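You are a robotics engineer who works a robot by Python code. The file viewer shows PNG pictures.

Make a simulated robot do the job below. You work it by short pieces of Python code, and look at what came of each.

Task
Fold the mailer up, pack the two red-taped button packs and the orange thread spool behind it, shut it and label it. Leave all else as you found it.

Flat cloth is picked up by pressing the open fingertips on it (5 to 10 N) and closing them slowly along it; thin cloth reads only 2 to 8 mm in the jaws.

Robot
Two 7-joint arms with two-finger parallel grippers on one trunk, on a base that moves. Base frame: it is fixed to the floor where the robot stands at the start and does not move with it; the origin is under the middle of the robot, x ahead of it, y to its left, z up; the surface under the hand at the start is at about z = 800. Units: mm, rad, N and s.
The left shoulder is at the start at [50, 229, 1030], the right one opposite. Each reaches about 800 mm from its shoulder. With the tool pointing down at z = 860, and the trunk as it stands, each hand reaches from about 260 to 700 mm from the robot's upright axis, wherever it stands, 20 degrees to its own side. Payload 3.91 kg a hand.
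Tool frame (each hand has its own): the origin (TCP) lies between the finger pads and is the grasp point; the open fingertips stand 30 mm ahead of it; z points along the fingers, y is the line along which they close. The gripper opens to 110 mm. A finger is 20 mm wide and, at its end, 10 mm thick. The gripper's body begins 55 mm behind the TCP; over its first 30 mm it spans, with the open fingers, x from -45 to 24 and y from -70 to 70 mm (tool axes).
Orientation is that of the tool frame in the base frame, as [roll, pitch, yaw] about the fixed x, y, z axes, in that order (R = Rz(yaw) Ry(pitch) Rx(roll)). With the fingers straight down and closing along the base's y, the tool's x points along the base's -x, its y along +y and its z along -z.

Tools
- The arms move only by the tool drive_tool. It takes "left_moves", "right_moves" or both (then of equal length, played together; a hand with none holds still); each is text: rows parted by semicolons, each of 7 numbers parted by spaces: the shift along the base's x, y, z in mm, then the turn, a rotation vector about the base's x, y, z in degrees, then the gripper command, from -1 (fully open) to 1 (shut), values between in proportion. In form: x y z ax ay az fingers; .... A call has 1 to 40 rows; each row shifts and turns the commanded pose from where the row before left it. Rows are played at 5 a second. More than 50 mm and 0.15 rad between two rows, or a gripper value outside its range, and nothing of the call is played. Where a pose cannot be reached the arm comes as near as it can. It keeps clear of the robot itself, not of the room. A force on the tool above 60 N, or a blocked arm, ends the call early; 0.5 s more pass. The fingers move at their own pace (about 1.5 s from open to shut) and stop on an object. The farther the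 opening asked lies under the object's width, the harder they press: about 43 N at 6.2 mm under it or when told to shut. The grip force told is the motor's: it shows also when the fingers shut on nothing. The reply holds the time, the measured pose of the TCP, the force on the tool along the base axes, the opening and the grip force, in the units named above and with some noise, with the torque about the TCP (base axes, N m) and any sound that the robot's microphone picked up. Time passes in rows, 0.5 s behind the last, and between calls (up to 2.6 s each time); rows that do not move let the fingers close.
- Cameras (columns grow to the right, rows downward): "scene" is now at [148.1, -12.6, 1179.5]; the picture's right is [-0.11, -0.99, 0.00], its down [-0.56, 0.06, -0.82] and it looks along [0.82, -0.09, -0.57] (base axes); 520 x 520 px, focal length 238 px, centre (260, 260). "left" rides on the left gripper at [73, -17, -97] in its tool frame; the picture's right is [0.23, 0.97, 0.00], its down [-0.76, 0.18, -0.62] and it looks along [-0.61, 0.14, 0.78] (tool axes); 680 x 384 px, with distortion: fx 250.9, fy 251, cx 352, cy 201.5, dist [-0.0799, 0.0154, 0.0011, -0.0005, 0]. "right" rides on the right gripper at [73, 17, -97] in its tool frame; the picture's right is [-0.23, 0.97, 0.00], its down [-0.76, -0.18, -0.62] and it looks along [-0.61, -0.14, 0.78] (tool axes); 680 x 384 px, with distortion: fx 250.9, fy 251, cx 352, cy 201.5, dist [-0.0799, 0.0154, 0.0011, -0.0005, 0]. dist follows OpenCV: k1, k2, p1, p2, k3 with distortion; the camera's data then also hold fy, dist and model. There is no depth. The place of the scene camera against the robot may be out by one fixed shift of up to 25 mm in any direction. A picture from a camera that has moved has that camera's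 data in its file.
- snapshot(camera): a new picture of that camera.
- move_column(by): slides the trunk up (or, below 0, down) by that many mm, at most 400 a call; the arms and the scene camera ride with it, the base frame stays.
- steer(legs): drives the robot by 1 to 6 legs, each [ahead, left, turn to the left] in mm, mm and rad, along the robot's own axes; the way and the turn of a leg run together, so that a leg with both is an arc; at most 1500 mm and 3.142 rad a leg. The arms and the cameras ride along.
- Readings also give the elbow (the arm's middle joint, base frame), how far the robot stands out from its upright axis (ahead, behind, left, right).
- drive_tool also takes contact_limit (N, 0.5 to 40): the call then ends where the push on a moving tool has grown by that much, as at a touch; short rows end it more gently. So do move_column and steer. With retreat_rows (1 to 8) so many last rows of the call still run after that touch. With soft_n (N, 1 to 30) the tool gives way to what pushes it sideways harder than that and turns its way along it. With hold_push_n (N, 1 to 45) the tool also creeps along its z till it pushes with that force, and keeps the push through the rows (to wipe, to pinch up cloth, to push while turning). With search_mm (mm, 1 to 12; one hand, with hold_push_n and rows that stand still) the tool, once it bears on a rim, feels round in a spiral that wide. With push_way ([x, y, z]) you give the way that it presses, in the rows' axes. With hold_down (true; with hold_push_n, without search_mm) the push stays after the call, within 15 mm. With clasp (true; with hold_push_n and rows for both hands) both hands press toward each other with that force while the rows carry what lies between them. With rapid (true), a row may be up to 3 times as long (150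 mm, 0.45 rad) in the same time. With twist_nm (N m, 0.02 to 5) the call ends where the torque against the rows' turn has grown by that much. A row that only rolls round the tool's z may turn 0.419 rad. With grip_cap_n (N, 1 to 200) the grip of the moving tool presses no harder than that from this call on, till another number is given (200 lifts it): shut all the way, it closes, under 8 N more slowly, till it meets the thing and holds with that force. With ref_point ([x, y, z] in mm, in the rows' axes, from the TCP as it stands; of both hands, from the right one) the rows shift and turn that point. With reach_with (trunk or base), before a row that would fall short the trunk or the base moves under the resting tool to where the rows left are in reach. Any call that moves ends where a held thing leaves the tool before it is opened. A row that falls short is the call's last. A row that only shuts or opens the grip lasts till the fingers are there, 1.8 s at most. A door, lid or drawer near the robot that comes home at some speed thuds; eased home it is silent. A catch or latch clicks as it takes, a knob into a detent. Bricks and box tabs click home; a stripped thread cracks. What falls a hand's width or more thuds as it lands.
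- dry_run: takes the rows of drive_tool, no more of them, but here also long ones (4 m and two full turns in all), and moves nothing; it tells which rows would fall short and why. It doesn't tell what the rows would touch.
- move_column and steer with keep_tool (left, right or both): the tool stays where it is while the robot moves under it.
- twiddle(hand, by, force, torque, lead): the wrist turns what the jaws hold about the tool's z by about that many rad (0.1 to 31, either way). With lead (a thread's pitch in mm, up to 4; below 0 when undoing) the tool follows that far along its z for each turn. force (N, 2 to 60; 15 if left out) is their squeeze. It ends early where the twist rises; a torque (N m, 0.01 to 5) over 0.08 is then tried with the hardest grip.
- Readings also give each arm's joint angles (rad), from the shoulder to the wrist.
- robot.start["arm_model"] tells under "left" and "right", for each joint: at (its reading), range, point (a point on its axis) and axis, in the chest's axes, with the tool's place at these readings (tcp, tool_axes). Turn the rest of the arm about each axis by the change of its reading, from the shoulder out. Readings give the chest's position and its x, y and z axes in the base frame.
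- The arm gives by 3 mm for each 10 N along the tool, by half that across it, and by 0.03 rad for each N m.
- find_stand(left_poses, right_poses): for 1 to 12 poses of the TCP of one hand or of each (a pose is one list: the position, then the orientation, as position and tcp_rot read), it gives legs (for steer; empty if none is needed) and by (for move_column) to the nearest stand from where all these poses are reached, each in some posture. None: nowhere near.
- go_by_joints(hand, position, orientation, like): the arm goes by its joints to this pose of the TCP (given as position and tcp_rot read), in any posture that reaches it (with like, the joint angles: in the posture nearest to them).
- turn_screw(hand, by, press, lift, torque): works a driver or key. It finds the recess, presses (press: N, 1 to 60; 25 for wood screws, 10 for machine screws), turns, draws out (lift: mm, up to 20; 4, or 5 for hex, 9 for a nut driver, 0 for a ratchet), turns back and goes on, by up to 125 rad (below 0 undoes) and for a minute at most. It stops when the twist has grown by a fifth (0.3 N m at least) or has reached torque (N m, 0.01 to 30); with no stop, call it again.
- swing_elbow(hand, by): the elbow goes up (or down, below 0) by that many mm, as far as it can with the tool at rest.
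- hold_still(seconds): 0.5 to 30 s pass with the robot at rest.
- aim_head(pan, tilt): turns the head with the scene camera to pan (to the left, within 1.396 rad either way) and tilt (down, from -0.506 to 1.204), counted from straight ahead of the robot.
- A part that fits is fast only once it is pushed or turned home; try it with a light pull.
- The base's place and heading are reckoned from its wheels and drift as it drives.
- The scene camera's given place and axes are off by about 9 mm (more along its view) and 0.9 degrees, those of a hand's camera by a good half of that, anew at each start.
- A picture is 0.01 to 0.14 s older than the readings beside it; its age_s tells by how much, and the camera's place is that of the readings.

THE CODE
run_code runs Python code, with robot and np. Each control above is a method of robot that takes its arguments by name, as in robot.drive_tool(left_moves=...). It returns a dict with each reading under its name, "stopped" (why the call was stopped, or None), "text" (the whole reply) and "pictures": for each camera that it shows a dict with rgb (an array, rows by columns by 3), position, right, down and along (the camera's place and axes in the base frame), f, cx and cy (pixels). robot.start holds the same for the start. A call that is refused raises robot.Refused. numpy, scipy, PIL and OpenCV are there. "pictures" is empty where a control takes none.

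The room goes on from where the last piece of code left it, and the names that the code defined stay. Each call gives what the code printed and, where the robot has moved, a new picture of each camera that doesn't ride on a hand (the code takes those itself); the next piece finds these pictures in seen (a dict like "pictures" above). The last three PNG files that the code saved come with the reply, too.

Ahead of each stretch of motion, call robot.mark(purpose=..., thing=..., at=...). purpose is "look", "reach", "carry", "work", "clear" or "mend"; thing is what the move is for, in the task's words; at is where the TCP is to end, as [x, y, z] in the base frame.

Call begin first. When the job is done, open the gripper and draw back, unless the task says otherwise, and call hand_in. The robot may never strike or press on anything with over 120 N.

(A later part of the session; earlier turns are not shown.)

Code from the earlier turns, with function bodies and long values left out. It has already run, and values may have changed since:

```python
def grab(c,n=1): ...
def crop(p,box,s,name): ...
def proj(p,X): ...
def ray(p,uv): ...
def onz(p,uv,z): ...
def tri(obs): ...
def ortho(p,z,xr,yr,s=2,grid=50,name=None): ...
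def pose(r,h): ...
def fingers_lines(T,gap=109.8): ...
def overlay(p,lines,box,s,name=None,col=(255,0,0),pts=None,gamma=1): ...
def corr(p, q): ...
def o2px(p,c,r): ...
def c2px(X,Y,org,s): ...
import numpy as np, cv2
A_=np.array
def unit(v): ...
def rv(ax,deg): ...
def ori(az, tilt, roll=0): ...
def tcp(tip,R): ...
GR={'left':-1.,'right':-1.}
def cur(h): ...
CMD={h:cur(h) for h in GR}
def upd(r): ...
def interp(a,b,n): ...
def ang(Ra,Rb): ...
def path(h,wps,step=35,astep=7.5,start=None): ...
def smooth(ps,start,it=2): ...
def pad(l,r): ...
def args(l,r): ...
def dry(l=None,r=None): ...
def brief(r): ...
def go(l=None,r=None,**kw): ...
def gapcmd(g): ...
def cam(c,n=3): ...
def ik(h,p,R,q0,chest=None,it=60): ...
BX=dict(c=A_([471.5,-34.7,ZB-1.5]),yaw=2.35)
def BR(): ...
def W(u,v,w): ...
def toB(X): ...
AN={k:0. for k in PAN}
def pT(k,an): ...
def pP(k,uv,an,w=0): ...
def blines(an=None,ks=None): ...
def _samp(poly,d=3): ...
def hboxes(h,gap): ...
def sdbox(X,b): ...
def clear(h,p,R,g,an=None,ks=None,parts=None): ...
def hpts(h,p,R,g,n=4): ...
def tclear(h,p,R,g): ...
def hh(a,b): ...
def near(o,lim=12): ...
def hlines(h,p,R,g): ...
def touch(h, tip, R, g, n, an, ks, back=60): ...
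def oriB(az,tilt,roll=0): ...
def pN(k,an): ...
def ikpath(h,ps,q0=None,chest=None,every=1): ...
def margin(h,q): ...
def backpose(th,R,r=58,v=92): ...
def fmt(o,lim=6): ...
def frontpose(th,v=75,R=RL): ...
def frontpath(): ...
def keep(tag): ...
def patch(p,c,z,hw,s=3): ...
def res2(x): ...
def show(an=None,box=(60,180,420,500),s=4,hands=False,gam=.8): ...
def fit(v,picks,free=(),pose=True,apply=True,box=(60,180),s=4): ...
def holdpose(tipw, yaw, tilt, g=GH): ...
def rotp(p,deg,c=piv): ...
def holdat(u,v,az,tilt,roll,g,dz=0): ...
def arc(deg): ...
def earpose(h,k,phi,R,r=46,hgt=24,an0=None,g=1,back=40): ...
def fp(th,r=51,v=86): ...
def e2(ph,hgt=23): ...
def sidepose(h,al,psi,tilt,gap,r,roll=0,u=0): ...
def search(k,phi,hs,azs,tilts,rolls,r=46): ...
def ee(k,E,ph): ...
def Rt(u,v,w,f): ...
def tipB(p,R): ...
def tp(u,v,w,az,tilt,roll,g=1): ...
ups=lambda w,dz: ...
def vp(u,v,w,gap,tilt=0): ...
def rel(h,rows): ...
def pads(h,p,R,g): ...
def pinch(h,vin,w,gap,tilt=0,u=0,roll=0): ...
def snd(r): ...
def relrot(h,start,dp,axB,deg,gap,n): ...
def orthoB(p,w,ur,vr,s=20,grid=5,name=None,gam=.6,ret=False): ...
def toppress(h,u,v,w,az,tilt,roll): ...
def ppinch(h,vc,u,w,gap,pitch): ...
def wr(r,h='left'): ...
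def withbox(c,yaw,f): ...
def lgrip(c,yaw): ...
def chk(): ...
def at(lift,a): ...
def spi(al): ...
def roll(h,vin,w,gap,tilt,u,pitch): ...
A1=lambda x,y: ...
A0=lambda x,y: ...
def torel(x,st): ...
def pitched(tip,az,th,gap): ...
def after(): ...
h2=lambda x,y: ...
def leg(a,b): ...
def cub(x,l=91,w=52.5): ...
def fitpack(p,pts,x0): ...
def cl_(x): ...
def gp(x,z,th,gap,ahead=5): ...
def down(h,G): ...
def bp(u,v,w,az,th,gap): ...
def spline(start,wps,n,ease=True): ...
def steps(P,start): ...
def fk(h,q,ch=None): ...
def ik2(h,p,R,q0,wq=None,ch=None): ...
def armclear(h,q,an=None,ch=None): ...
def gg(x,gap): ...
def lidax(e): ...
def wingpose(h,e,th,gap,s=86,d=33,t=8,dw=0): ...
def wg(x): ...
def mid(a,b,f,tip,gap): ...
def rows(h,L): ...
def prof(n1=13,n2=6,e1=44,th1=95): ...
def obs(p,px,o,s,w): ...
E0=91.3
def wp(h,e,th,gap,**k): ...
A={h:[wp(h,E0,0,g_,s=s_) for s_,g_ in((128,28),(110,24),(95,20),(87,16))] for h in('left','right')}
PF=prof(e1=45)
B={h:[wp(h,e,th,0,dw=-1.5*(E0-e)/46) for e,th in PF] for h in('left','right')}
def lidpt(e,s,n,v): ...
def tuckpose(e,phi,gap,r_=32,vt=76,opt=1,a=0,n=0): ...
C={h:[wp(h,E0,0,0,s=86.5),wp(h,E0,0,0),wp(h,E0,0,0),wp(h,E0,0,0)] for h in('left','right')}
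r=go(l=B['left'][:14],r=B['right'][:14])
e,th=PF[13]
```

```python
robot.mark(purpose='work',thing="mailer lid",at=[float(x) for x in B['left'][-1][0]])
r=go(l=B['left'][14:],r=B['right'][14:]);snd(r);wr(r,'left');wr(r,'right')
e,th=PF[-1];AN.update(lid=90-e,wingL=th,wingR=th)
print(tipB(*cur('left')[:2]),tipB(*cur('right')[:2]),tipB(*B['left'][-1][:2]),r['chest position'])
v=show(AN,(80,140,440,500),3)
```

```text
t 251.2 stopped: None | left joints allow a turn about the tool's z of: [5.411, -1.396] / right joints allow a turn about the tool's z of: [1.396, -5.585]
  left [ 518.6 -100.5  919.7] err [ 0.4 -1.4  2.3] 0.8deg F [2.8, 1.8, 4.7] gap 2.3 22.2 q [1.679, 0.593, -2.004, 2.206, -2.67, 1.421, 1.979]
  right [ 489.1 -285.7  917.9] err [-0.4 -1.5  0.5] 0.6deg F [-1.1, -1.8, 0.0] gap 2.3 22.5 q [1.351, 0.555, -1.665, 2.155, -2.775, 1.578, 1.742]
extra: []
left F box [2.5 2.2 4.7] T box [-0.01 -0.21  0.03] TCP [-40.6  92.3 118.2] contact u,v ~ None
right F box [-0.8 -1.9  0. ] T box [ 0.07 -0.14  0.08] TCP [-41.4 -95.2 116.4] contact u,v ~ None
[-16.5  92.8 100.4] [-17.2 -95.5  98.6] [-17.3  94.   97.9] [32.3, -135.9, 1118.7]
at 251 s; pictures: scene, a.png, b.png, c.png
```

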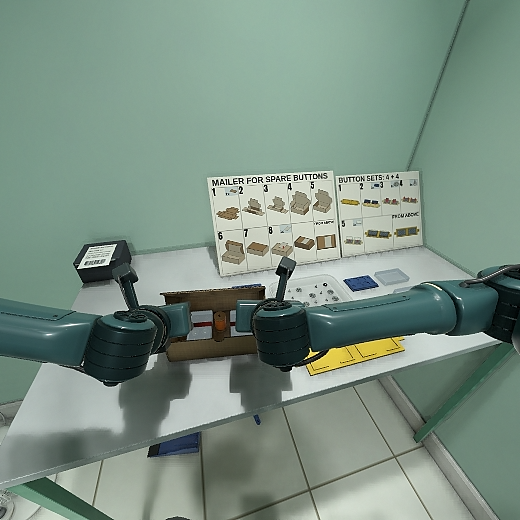

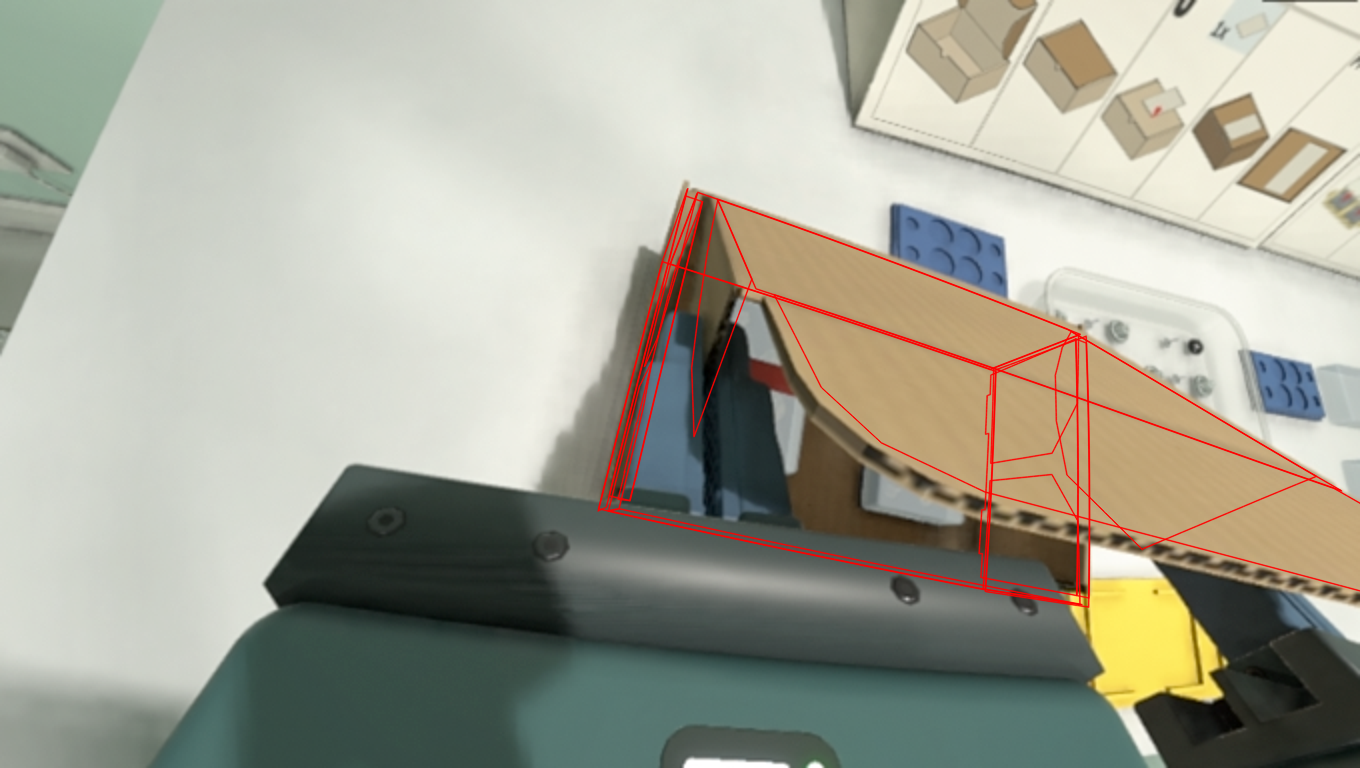

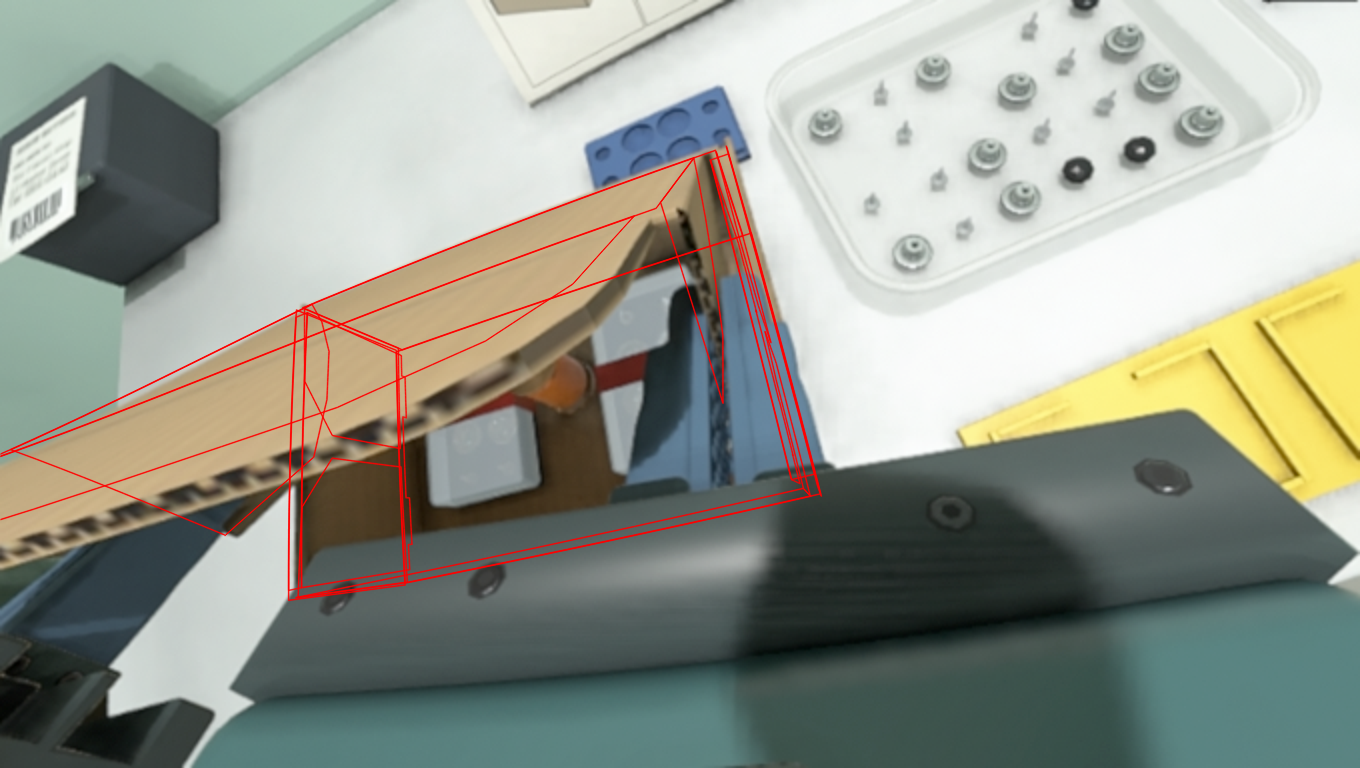

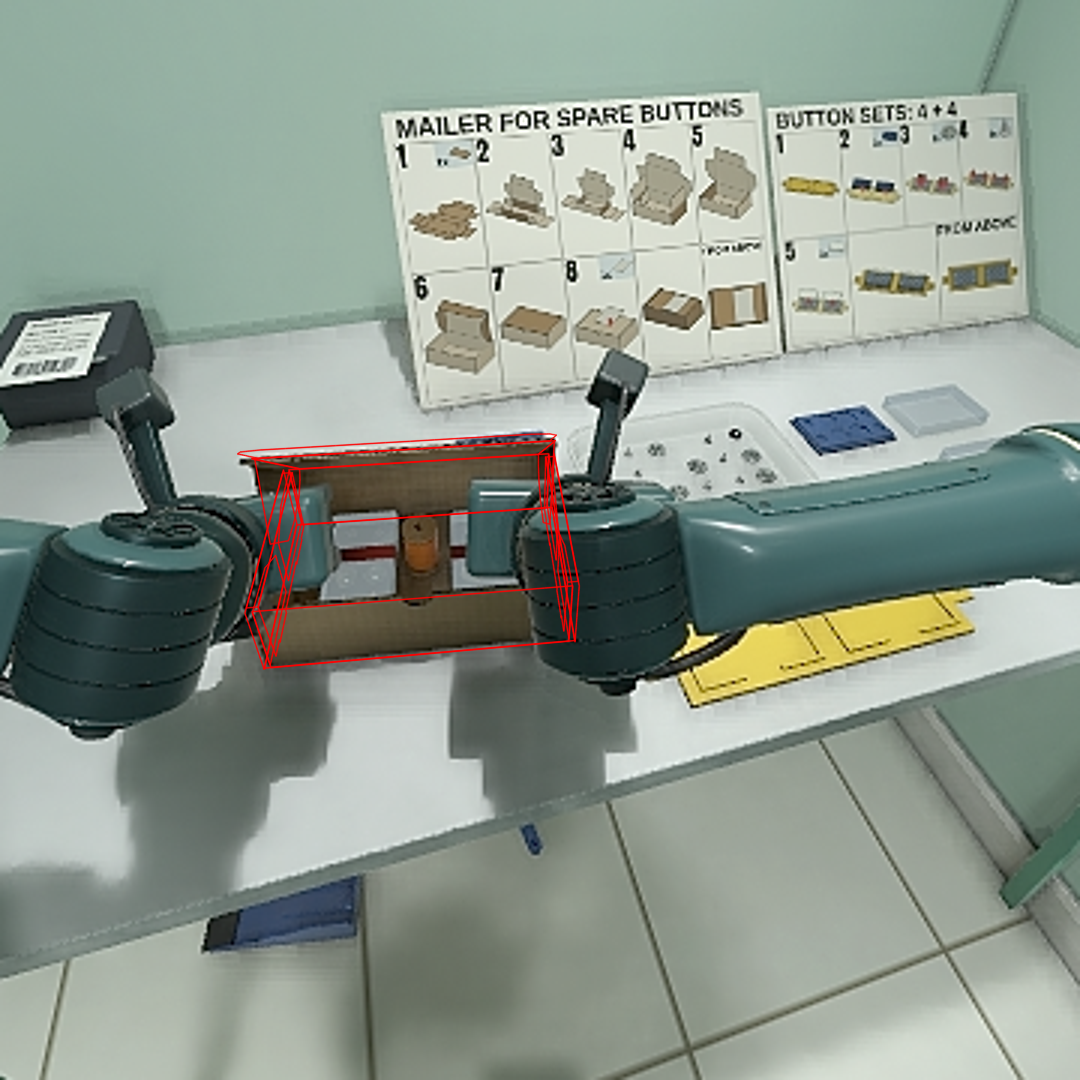

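```python
e1=44.5;AN['lid']=90-e1
RV=BR()@np.stack([A_([1.,0,0]),A_([0,-1.,0]),A_([0,0,-1.])],1)
def lidpress(e,s=50,v=10,gap=60,dn=0,n=1.15):
    tip=lidpt(e,s,n+dn,v)+A_([10.,0,0]);return (tcp(W(*tip),RV),RV,gapcmd(gap))
SR=(*CMD['right'][:2],gapcmd(18))
def sh(p,d,gap): return (p[0]+BR()@A_(d,float),p[1],gapcmd(gap))
zB=BR().T@SR[1][:,2]
R0=[sh(SR,(0,-2,0),18),sh(SR,(0,-3,0),18),sh(SR,A_([0,-3,0])-zB*12,18),sh(SR,A_([0,-5,0])-zB*30,18)]
fin=lidpress(e1,dn=.3)
wr2=[sh(SR,A_([0,-24,0])-zB*48,18),mid(SR,fin,.08,lidpt(e1,134,-15,-135),18),mid(SR,fin,.3,lidpt(e1,122,26,-126),18),mid(SR,fin,.72,lidpt(e1,85,42,-55),60),sh(fin,(6,-4,18),60),fin]
PR=R0+spline(R0[-1],wr2,17)
print(steps(PR,SR))
q=r['right_joint angles'];Ln=(*CMD['left'][:2],1);an={**AN,'wingR':86}
for p in PR:
    q,er=ik2('right',p[0],p[1],q)
    print(tipB(*p[:2]),round((1-p[2])*55),fmt(clear('right',*p,an),14),round(er,1),q.round(2),hh(Ln,p))
print(dry(r=PR))
```

```text
(np.float64(20.8), np.float64(4.9))
[-17.3 -96.   97.9] 18 {'wingR': (2.7, 'tip+')} 0.0 [ 1.35  0.55 -1.66  2.15 -2.76  1.58  1.74] 51.6
[-17.3 -97.   97.9] 18 {'wingR': (3.7, 'tip+')} 0.0 [ 1.35  0.56 -1.66  2.15 -2.76  1.57  1.74] 52.6
[-26.8 -96.9 105.1] 18 {'wingR': (3.7, 'tip+')} 0.0 [ 1.37  0.56 -1.66  2.19 -2.75  1.61  1.75] 52.6
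[-41.2 -98.7 115.9] 18 {'wingR': (6.7, 'tip-')} 0.0 [ 1.39  0.56 -1.66  2.25 -2.72  1.65  1.77] 54.6
[ -53.1 -111.   122.3] 18 {} 0.0 [ 1.41  0.61 -1.66  2.32 -2.71  1.67  1.78] 67.1
[ -53.8 -122.4  130.8] 18 {} 0.0 [ 1.44  0.65 -1.66  2.34 -2.67  1.66  1.77] 78.8
[ -44.4 -133.2  140.9] 18 {} 0.0 [ 1.5   0.7  -1.65  2.32 -2.56  1.59  1.73] 91.4
[ -33.9 -134.1  150.1] 18 {} 0.0 [ 1.57  0.7  -1.64  2.27 -2.44  1.54  1.68] 94.2
[ -20.9 -131.2  159.8] 18 {'lid': (13.9, 'tip-'), 'tuck': (11.6, 'fin-')} 0.0 [ 1.63  0.69 -1.63  2.19 -2.3   1.49  1.62] 93.5
[  -6.8 -127.6  166.3] 18 {} 0.0 [ 1.68  0.66 -1.62  2.08 -2.16  1.45  1.54] 92.4
[   4.9 -122.5  165.7] 60 {} 0.0 [ 1.7   0.62 -1.62  1.98 -2.06  1.43  1.45] 90.8
[  14.7 -110.7  163.3] 60 {} 0.0 [ 1.71  0.56 -1.62  1.86 -1.95  1.43  1.38] 84.5
[ 22.8 -94.  160.2] 60 {} 0.0 [ 1.71  0.48 -1.62  1.73 -1.85  1.43  1.31] 76.2
[ 29.6 -75.5 156.7] 60 {} 0.0 [ 1.71  0.4  -1.61  1.59 -1.77  1.45  1.24] 69.8
[ 35.1 -58.2 152.9] 60 {} 0.0 [ 1.71  0.31 -1.61  1.46 -1.69  1.47  1.18] 67.9
[ 40.  -42.3 148.4] 60 {} 0.0 [ 1.7   0.23 -1.61  1.31 -1.62  1.49  1.1 ] 70.4
[ 44.5 -25.7 141.8] 60 {} 0.0 [ 1.68  0.14 -1.61  1.14 -1.55  1.53  1.02] 63.5
[ 47.5 -10.9 133.6] 60 {} 0.0 [ 1.66  0.05 -1.61  0.98 -1.51  1.56  0.94] 57.1
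[ 48.9   0.2 124.3] 60 {} 0.0 [ 1.64 -0.02 -1.61  0.87 -1.49  1.58  0.89] 54.1
[ 48.2   7.  114.3] 60 {} 0.0 [ 1.62 -0.05 -1.61  0.84 -1.5   1.57  0.88] 50.9
[42.7 10.  98.7] 60 {'lid': (-0.1, 'tip+')} 0.0 [ 1.59 -0.04 -1.62  0.87 -1.52  1.55  0.91] 47.3
every row is in reach
every row is in reach
at 251 s; pictures: scene
```

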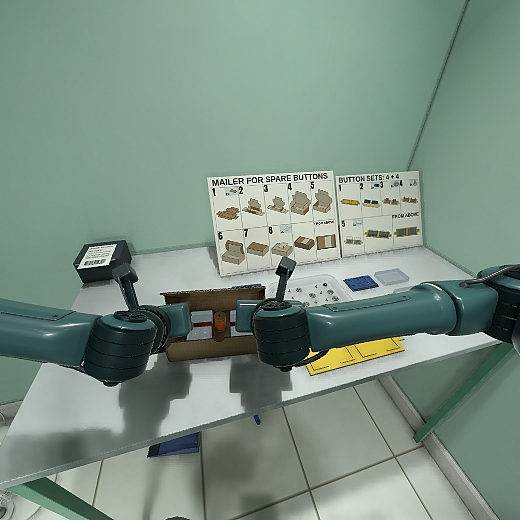

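```python
wr2=[sh(SR,A_([0,-24,0])-zB*48,18),mid(SR,fin,.08,lidpt(e1,134,-15,-137),18),mid(SR,fin,.3,lidpt(e1,122,28,-130),18),mid(SR,fin,.72,lidpt(e1,85,40,-55),60),sh(fin,(4,-4,17),60),sh(fin,(1,0,4),60)]
PR=R0[1:]+spline(R0[-1],wr2,16)+[fin]
print(steps(PR,SR))
robot.mark(purpose='reach',thing="mailer lid",at=[float(x) for x in fin[0]])
r=go(r=PR);snd(r);wr(r,'left');wr(r,'right')
AN['wingR']=86
print(tipB(*cur('left')[:2]),tipB(*cur('right')[:2]),r['chest position'])
v=show(AN,(80,140,440,500),3)
```

```text
(np.float64(22.5), np.float64(5.1))
t 255.5 stopped: None | right joints allow a turn about the tool's z of: [2.094, -3.84]
  left [ 516.6 -101.   919.7] err [-1.6 -1.9  2.3] 0.6deg F [0.9, 1.1, 4.4] gap 2.3 22.2 q [1.686, 0.588, -2.012, 2.208, -2.667, 1.419, 1.988]
  right [ 587.7 -194.8  929.6] err [-0.6 -0.2 -0.6] 0.1deg F [0.0, -0.5, -1.1] gap 59.6 0.1 q [1.503, -0.037, -1.419, 0.883, -1.723, 1.646, 0.911]
extra: []
left F box [0.7 1.2 4.4] T box [ 0.1  -0.28  0.03] TCP [-42.5  91.5 118.2] contact u,v ~ None
right F box [ 0.1 -0.5 -1.1] T box [-0.01 -0.03 -0.01] TCP [ 42.1   9.7 128.1] contact u,v ~ None
[-18.4  92.  100.3] [42.2  9.7 98.1] [32.2, -135.8, 1118.9]
at 256 s; pictures: scene, a.png, b.png, c.png
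```

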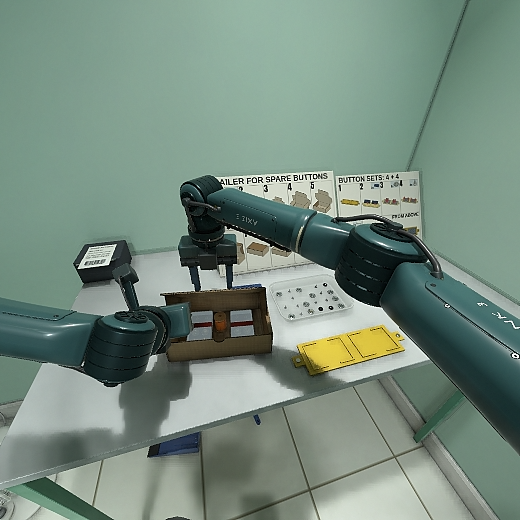

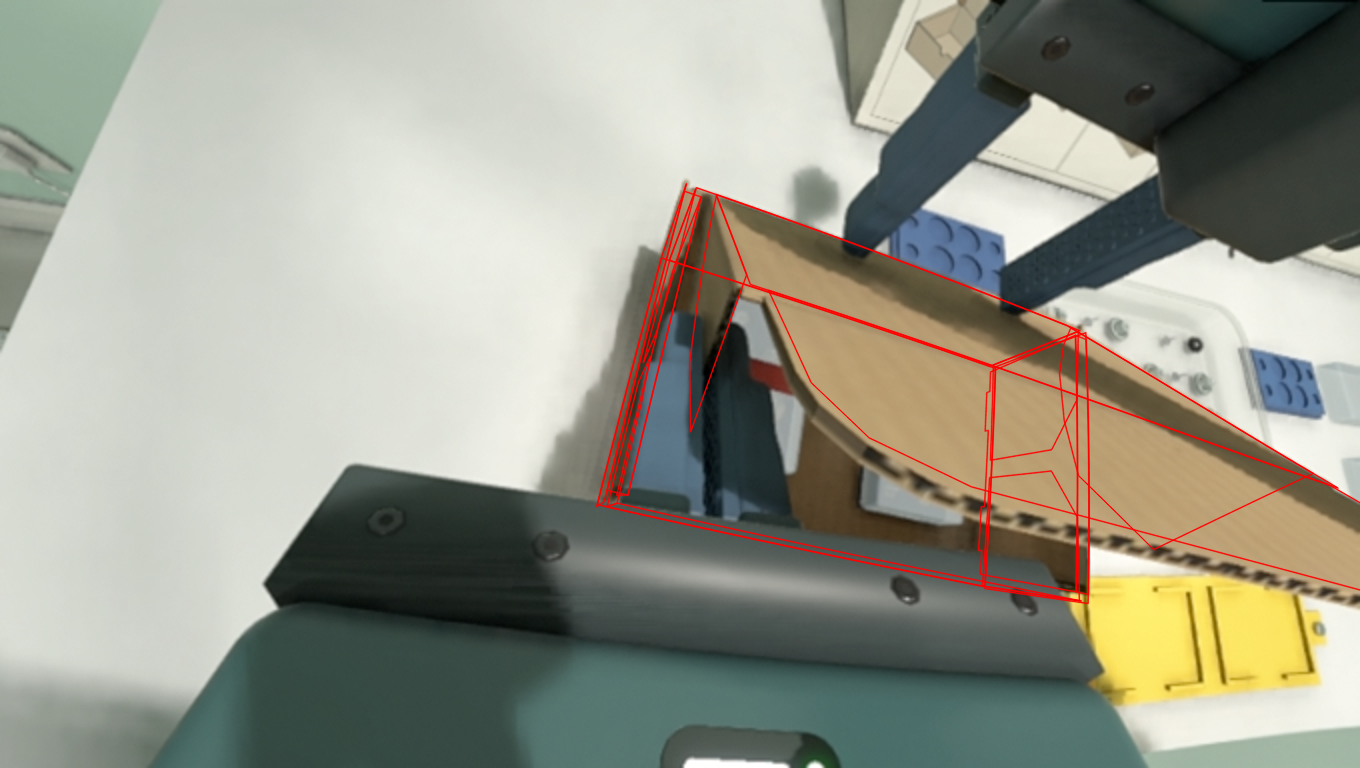

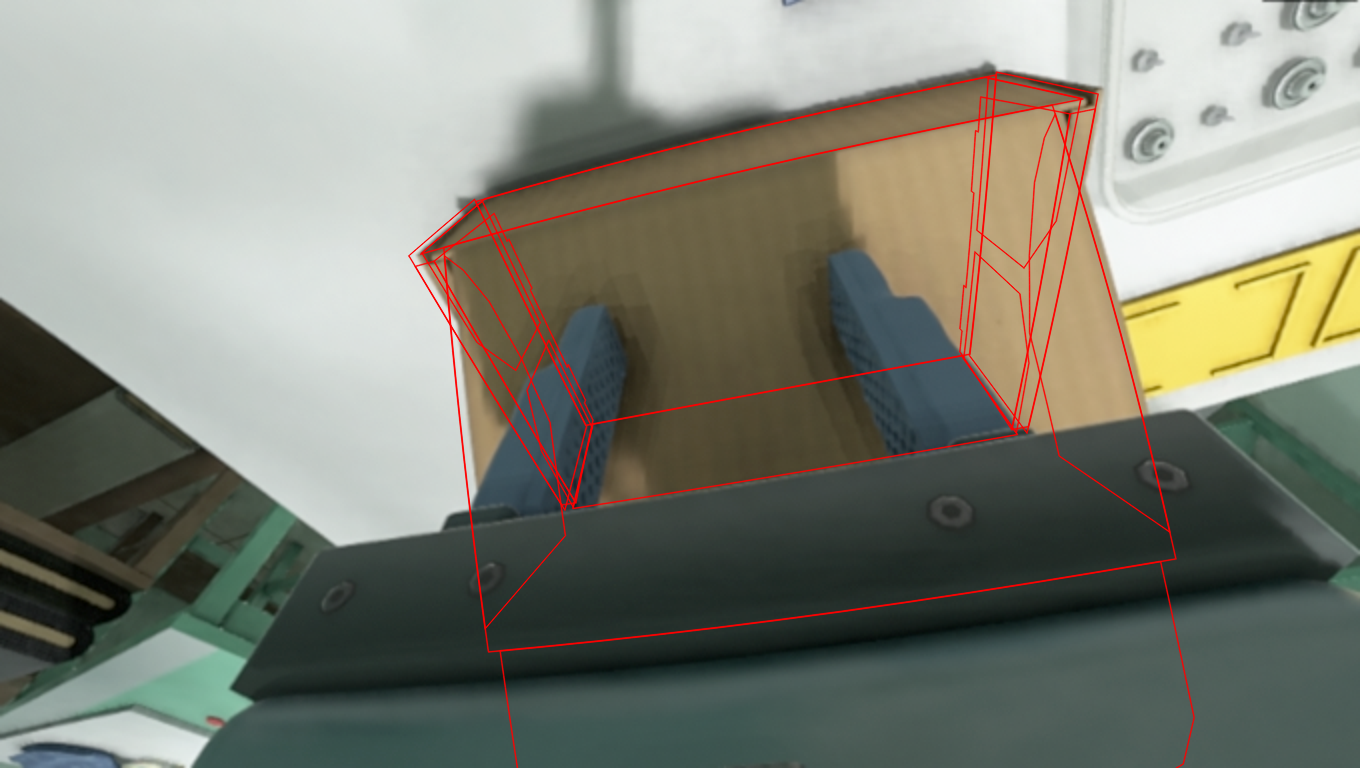

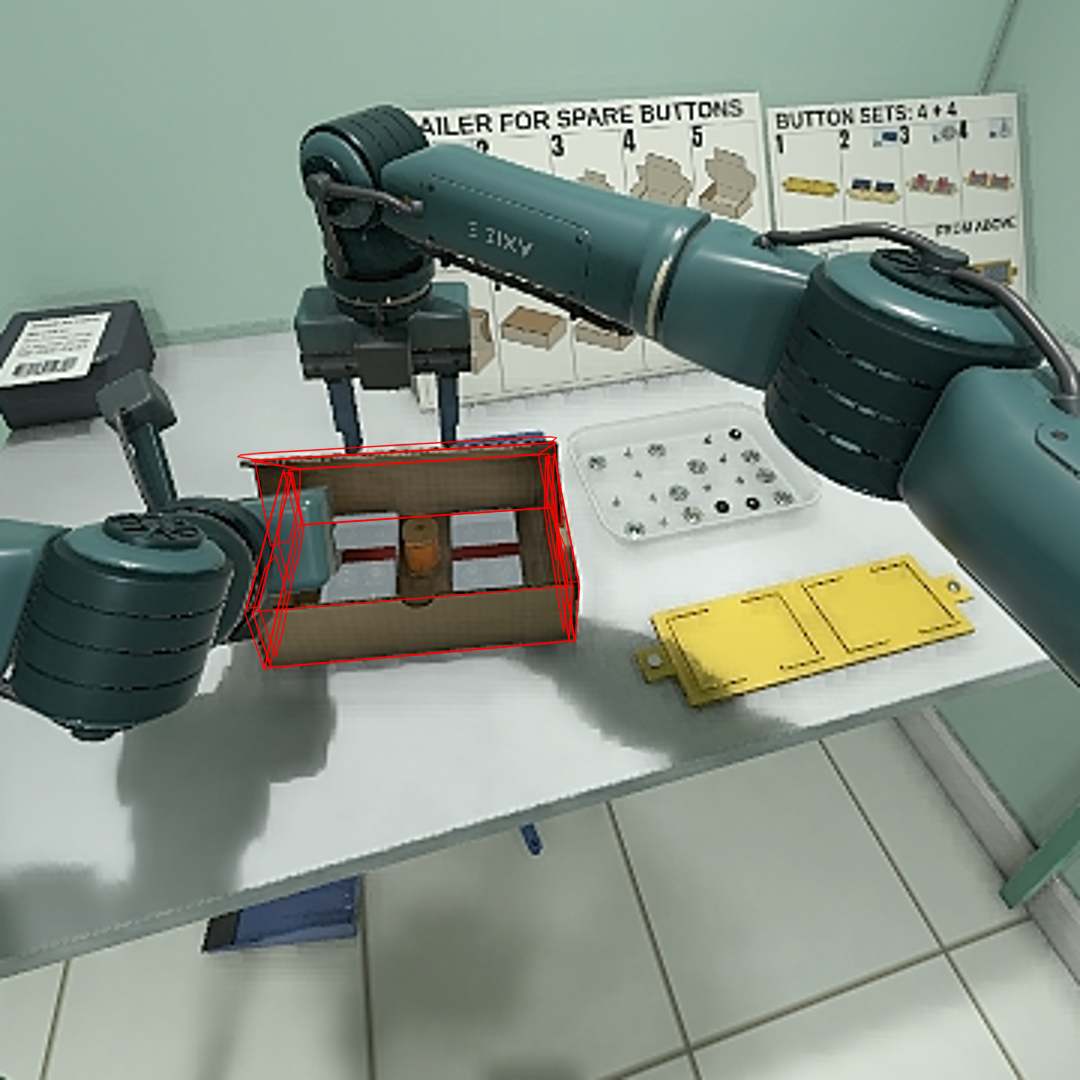

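```python
BX['c']=BX['c']+BR()@A_([-.5,-1.5,0]);e1=44;AN['lid']=90-e1
SL=(*CMD['left'][:2],gapcmd(18));zB=BR().T@SL[1][:,2]
L0=[sh(SL,(0,1,1),18),sh(SL,A_([0,1,1])-zB*12,18),sh(SL,A_([0,3,1])-zB*30,18)]
fin=tuckpose(e1,0,34,vt=104,opt=-1)
wl2=[mid(SL,fin,.06,lidpt(e1,135,-36,108),18),mid(SL,fin,.4,lidpt(e1,152,-22,126),34),mid(SL,fin,.85,lidpt(e1,161,-3,122),34),fin]
PL=L0+spline(L0[-1],wl2,21)
print(steps(PL,SL))
q=r['left_joint angles'];Rn=(*CMD['right'][:2],GR['right']);an={**AN,'wingL':86}
for p in PL:
    q,er=ik2('left',p[0],p[1],q)
    print(tipB(*p[:2]),round((1-p[2])*55),fmt(clear('left',*p,an),14),round(er,1),q.round(2),hh(p,Rn),tclear('left',*p))
tw=[tuckpose(e1,f,0,opt=-1) for f in np.linspace(0,90,13)]
print(dry(l=PL+tw))
```

```text
(np.float64(18.1), np.float64(8.4))
[-16.8  96.5  98.9] 18 {'tuck': (13.5, 'body'), 'wingL': (3.2, 'tip-')} 0.0 [ 1.69  0.6  -2.01  2.21 -2.67  1.4   1.97] 48.1 91.2
[-26.3  96.4 106.1] 18 {'wingL': (3.2, 'tip-')} 0.0 [ 1.71  0.61 -2.01  2.25 -2.65  1.43  1.98] 55.9 98.5
[-40.7  98.2 116.9] 18 {'wingL': (7.0, 'tip+')} 0.0 [ 1.74  0.62 -2.01  2.31 -2.62  1.47  2.  ] 64.3 109.3
[-45.9 101.3 121.4] 18 {'wingL': (8.9, 'tip+')} 0.0 [ 1.76  0.65 -2.01  2.33 -2.59  1.44  2.  ] 64.7 113.5
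[-51.5 104.7 126.5] 18 {} 0.0 [ 1.79  0.69 -2.    2.36 -2.56  1.4   2.  ] 64.5 118.1
[-54.9 108.2 130.7] 34 {} 0.0 [ 1.82  0.74 -2.    2.38 -2.51  1.33  2.  ] 61.5 120.5
[-56.2 111.9 134.3] 34 {} 0.0 [ 1.85  0.8  -2.    2.38 -2.46  1.24  1.98] 59.9 123.0
[-57.  115.6 137.9] 34 {'tuck': (13.2, 'fin+')} 0.0 [ 1.88  0.86 -2.    2.37 -2.39  1.14  1.94] 58.5 125.3
[-57.6 119.2 141.4] 34 {'tuck': (9.9, 'fin+')} 0.0 [ 1.9   0.93 -1.99  2.36 -2.29  1.03  1.89] 57.5 127.5
[-57.7 122.3 144.8] 34 {'tuck': (11.9, 'tip+')} 0.0 [ 1.92  1.   -1.99  2.33 -2.16  0.91  1.8 ] 56.8 129.6
[-57.7 124.7 148. ] 34 {'tuck': (12.8, 'tip+')} 0.0 [ 1.93  1.06 -1.99  2.28 -2.    0.81  1.69] 56.4 131.5
[-57.5 126.  150.7] 34 {} 0.0 [ 1.93  1.1  -1.99  2.23 -1.8   0.72  1.55] 56.0 133.2
[-57.2 125.8 153. ] 34 {'tuck': (13.9, 'tip+')} 0.0 [ 1.92  1.13 -1.99  2.17 -1.58  0.65  1.38] 55.2 134.7
[-56.4 125.3 155.3] 34 {'tuck': (13.0, 'tip+')} 0.0 [ 1.9   1.15 -1.99  2.1  -1.31  0.61  1.18] 54.0 136.6
[-55.1 124.6 158.1] 34 {'tuck': (12.0, 'tip+')} 0.0 [ 1.87  1.16 -1.99  2.03 -1.02  0.6   0.96] 52.7 138.4
[-53.6 124.  161.1] 34 {'tuck': (13.8, 'tip+')} 0.0 [ 1.83  1.16 -1.99  1.95 -0.74  0.63  0.76] 51.5 139.2
[-52.1 123.5 164.3] 34 {} 0.0 [ 1.79  1.14 -1.99  1.88 -0.5   0.68  0.59] 50.8 140.7
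[-51.  123.  167.4] 34 {} 0.0 [ 1.74  1.13 -1.99  1.81 -0.31  0.75  0.48] 50.4 139.1
[-50.5 122.5 170.3] 34 {} 0.0 [ 1.7   1.11 -1.99  1.75 -0.16  0.82  0.4 ] 50.3 124.2
[-50.7 121.8 172.7] 34 {} 0.0 [ 1.66  1.09 -1.99  1.7  -0.04  0.88  0.34] 50.4 111.6
[-50.6 118.7 174.1] 34 {} 0.0 [ 1.63  1.07 -1.99  1.67  0.06  0.93  0.31] 48.0 100.5
[-50.1 113.6 174.6] 34 {} 0.0 [ 1.59  1.04 -1.99  1.64  0.14  0.97  0.28] 43.8 90.7
[-49.5 108.4 174.8] 34 {} 0.0 [ 1.56  1.02 -1.99  1.62  0.21  1.    0.26] 39.3 82.5
[-48.9 104.  174.9] 34 {} 0.0 [ 1.54  1.   -1.99  1.6   0.26  1.02  0.24] 35.5 76.0
every row is in reach
every row is in reach
at 256 s; pictures: scene
```

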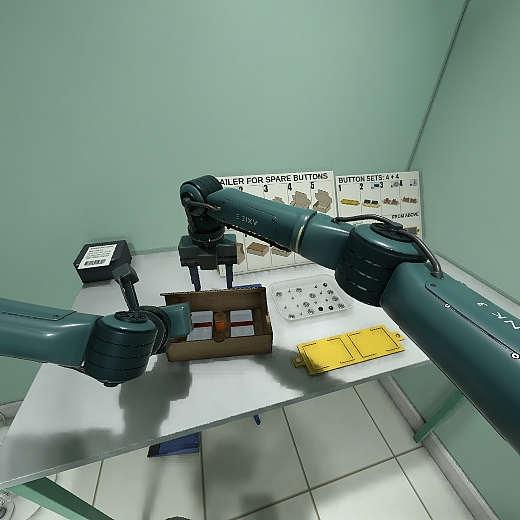

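```python
wl2=[mid(SL,fin,.06,lidpt(e1,135,-37,112),18),mid(SL,fin,.4,lidpt(e1,152,-23,130),30),mid(SL,fin,.85,lidpt(e1,161,-3,124),30),gg(fin,30)]
PL=L0+spline(L0[-1],wl2,22)
print(steps(PL,SL))
robot.mark(purpose='reach',thing="mailer's front tuck",at=[float(x) for x in fin[0]])
r=go(l=PL);snd(r);wr(r,'left');wr(r,'right')
AN['wingL']=86
print(tipB(*cur('left')[:2]),tipB(*cur('right')[:2]),r['chest position'],r['left_elbow'])
v=show(AN,(80,140,440,500),3)
```

```text
(np.float64(18.1), np.float64(8.1))
t 261.0 stopped: None | left joints allow a turn about the tool's z of: [4.189, -2.967]
  left [516.1 -60.  975.6] err [ 0.1 -0.5 -0.8] 0.3deg F [-0.7, 0.7, 0.0] gap 30.4 0.0 q [1.204, 1.035, -1.511, 1.611, -0.033, 0.995, 0.476]
  right [ 587.8 -195.4  932.4] err [-0.5 -0.8  2.2] 0.2deg F [1.1, -0.2, 0.7] gap 59.6 0.2 q [1.511, -0.037, -1.415, 0.885, -1.719, 1.651, 0.911]
extra: []
left F box [-0.8  0.6  0. ] T box [-0.03 -0.01  0.04] TCP [-48.8 133.5 174.1] contact u,v ~ None
right F box [ 1.1 -0.   0.7] T box [ 0.01 -0.03 -0.04] TCP [ 42.8  10.7 130.9] contact u,v ~ None
[-48.8 103.5 174.1] [ 42.9  10.7 100.9] [33.4, -134.8, 1114.0] [316.4, 314.6, 1053.1]
at 261 s; pictures: scene, a.png, b.png, c.png
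```

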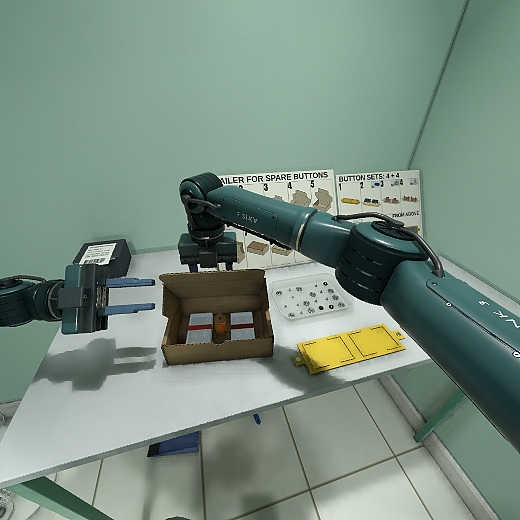

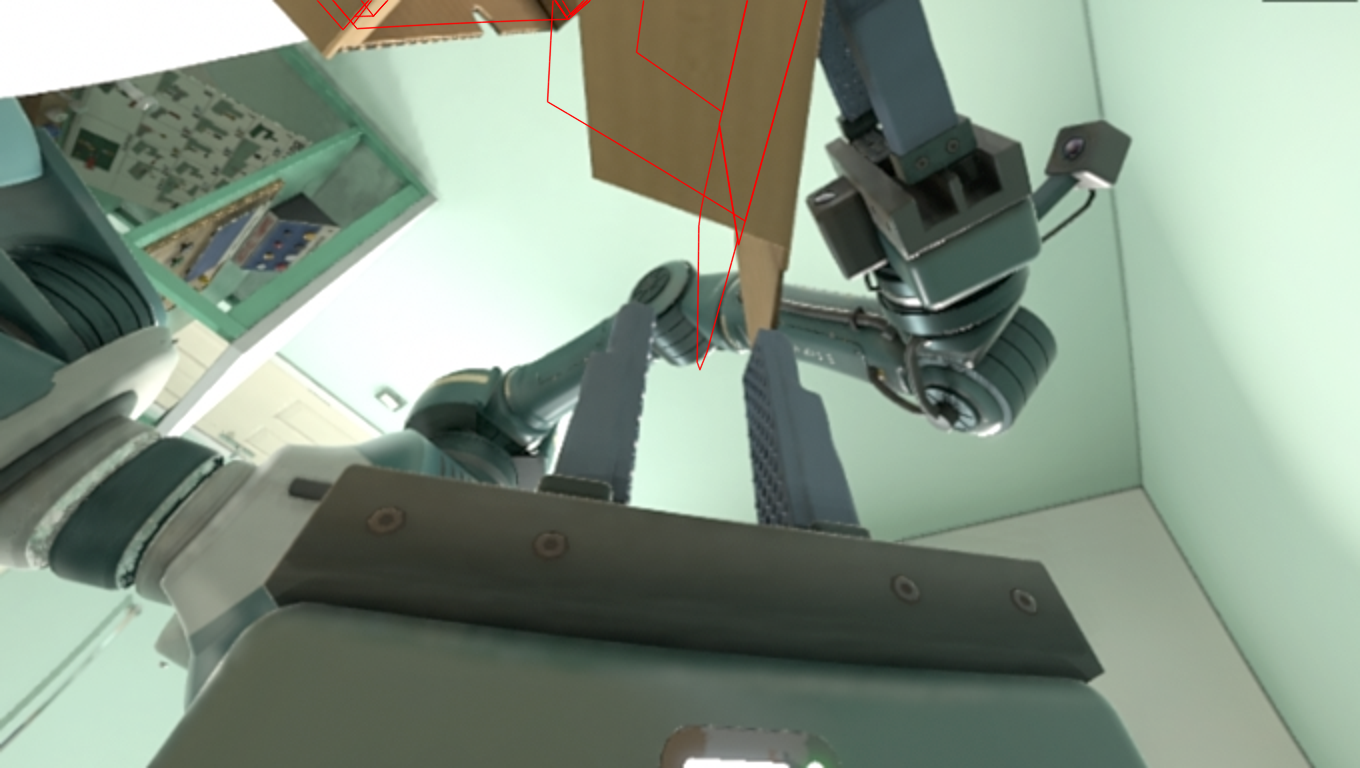

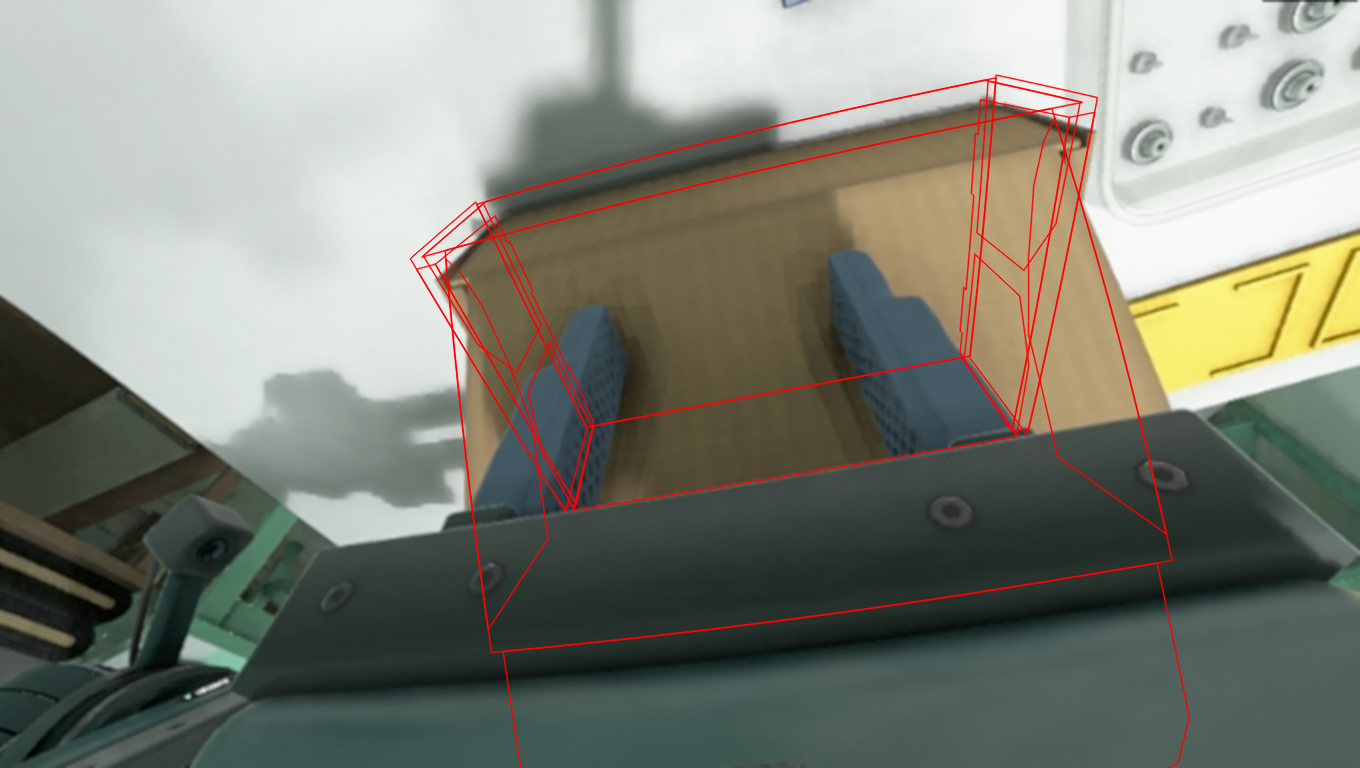

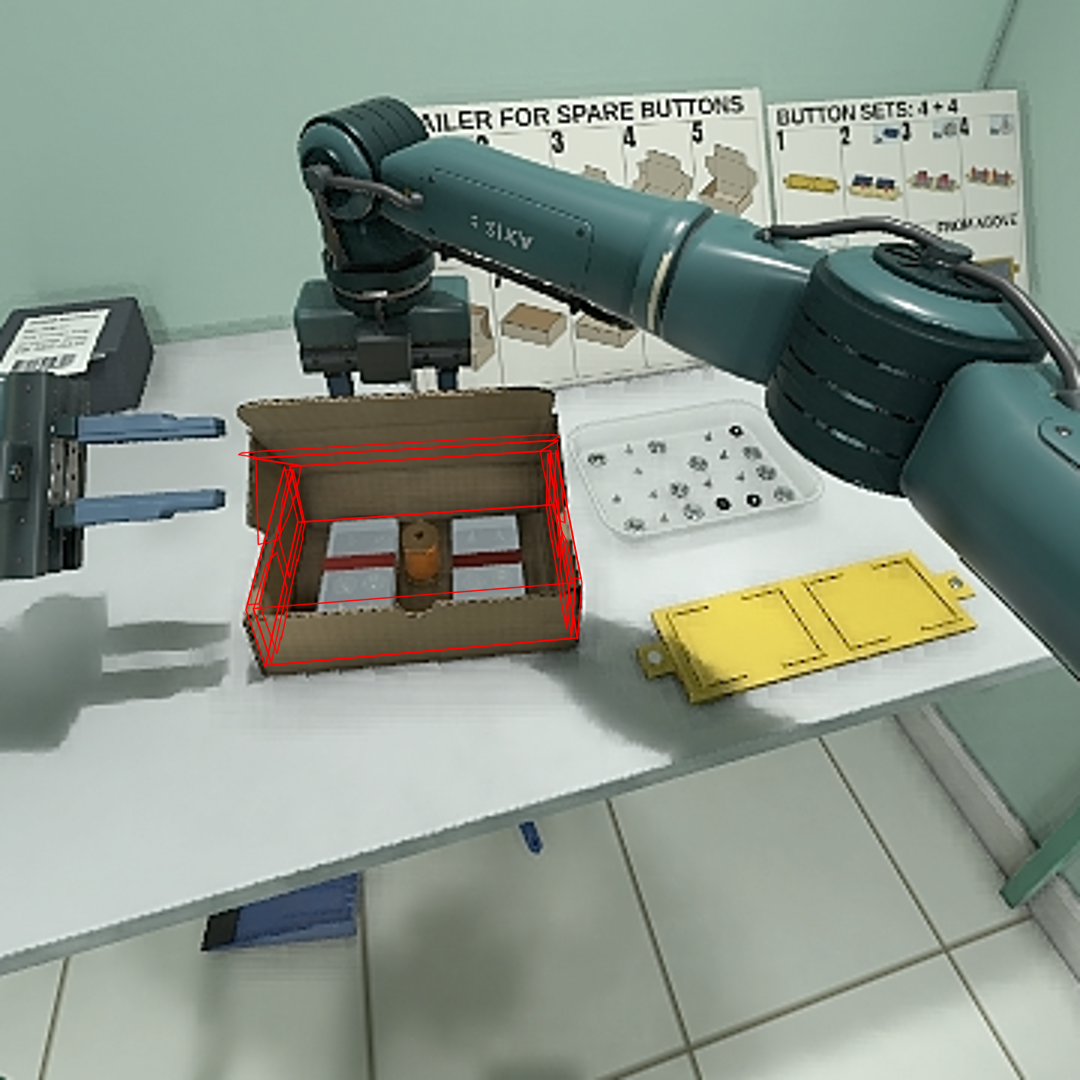

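```python
picks=[('R','back',(129.6,105.3),(446,281)),('R','back',(129.6,-105.3),(1088,138)),
('R','base',(66.8,105.3),(497,222)),('R','base',(66.8,-105.3),(990,107)),
('L','wingL',(233.6,150.4),(594,177)),('L','lid',(259.2,96.3),(787,265)),
('S','front',(-129.6,105.3),(252,616)),('S','base',(-66.8,105.3),(268,674)),('S','base',(-66.8,-105.3),(578,648)),
('S','wingL',(233.6,150.4),(248,525)),('S','tuck',(315,0),(395,395))]
x=fit(v,picks[:-1],free=('lid','wingL'),box=(80,140),s=3)
v=show(AN,(130,240,310,390),7)
```

```text
fit [ 534.223 -200.549   -9.073   35.855   80.148] res [-1.1 -0.2 -1.6  0.5  1.3 -1.2  0.4 -0.7  0.9 -0.2 -1.4  0.7  1.   1.2  2.4  0.5 -1.1  0.5 -0.1 -0.6]
at 261 s; pictures: a.png, b.png, c.png
```

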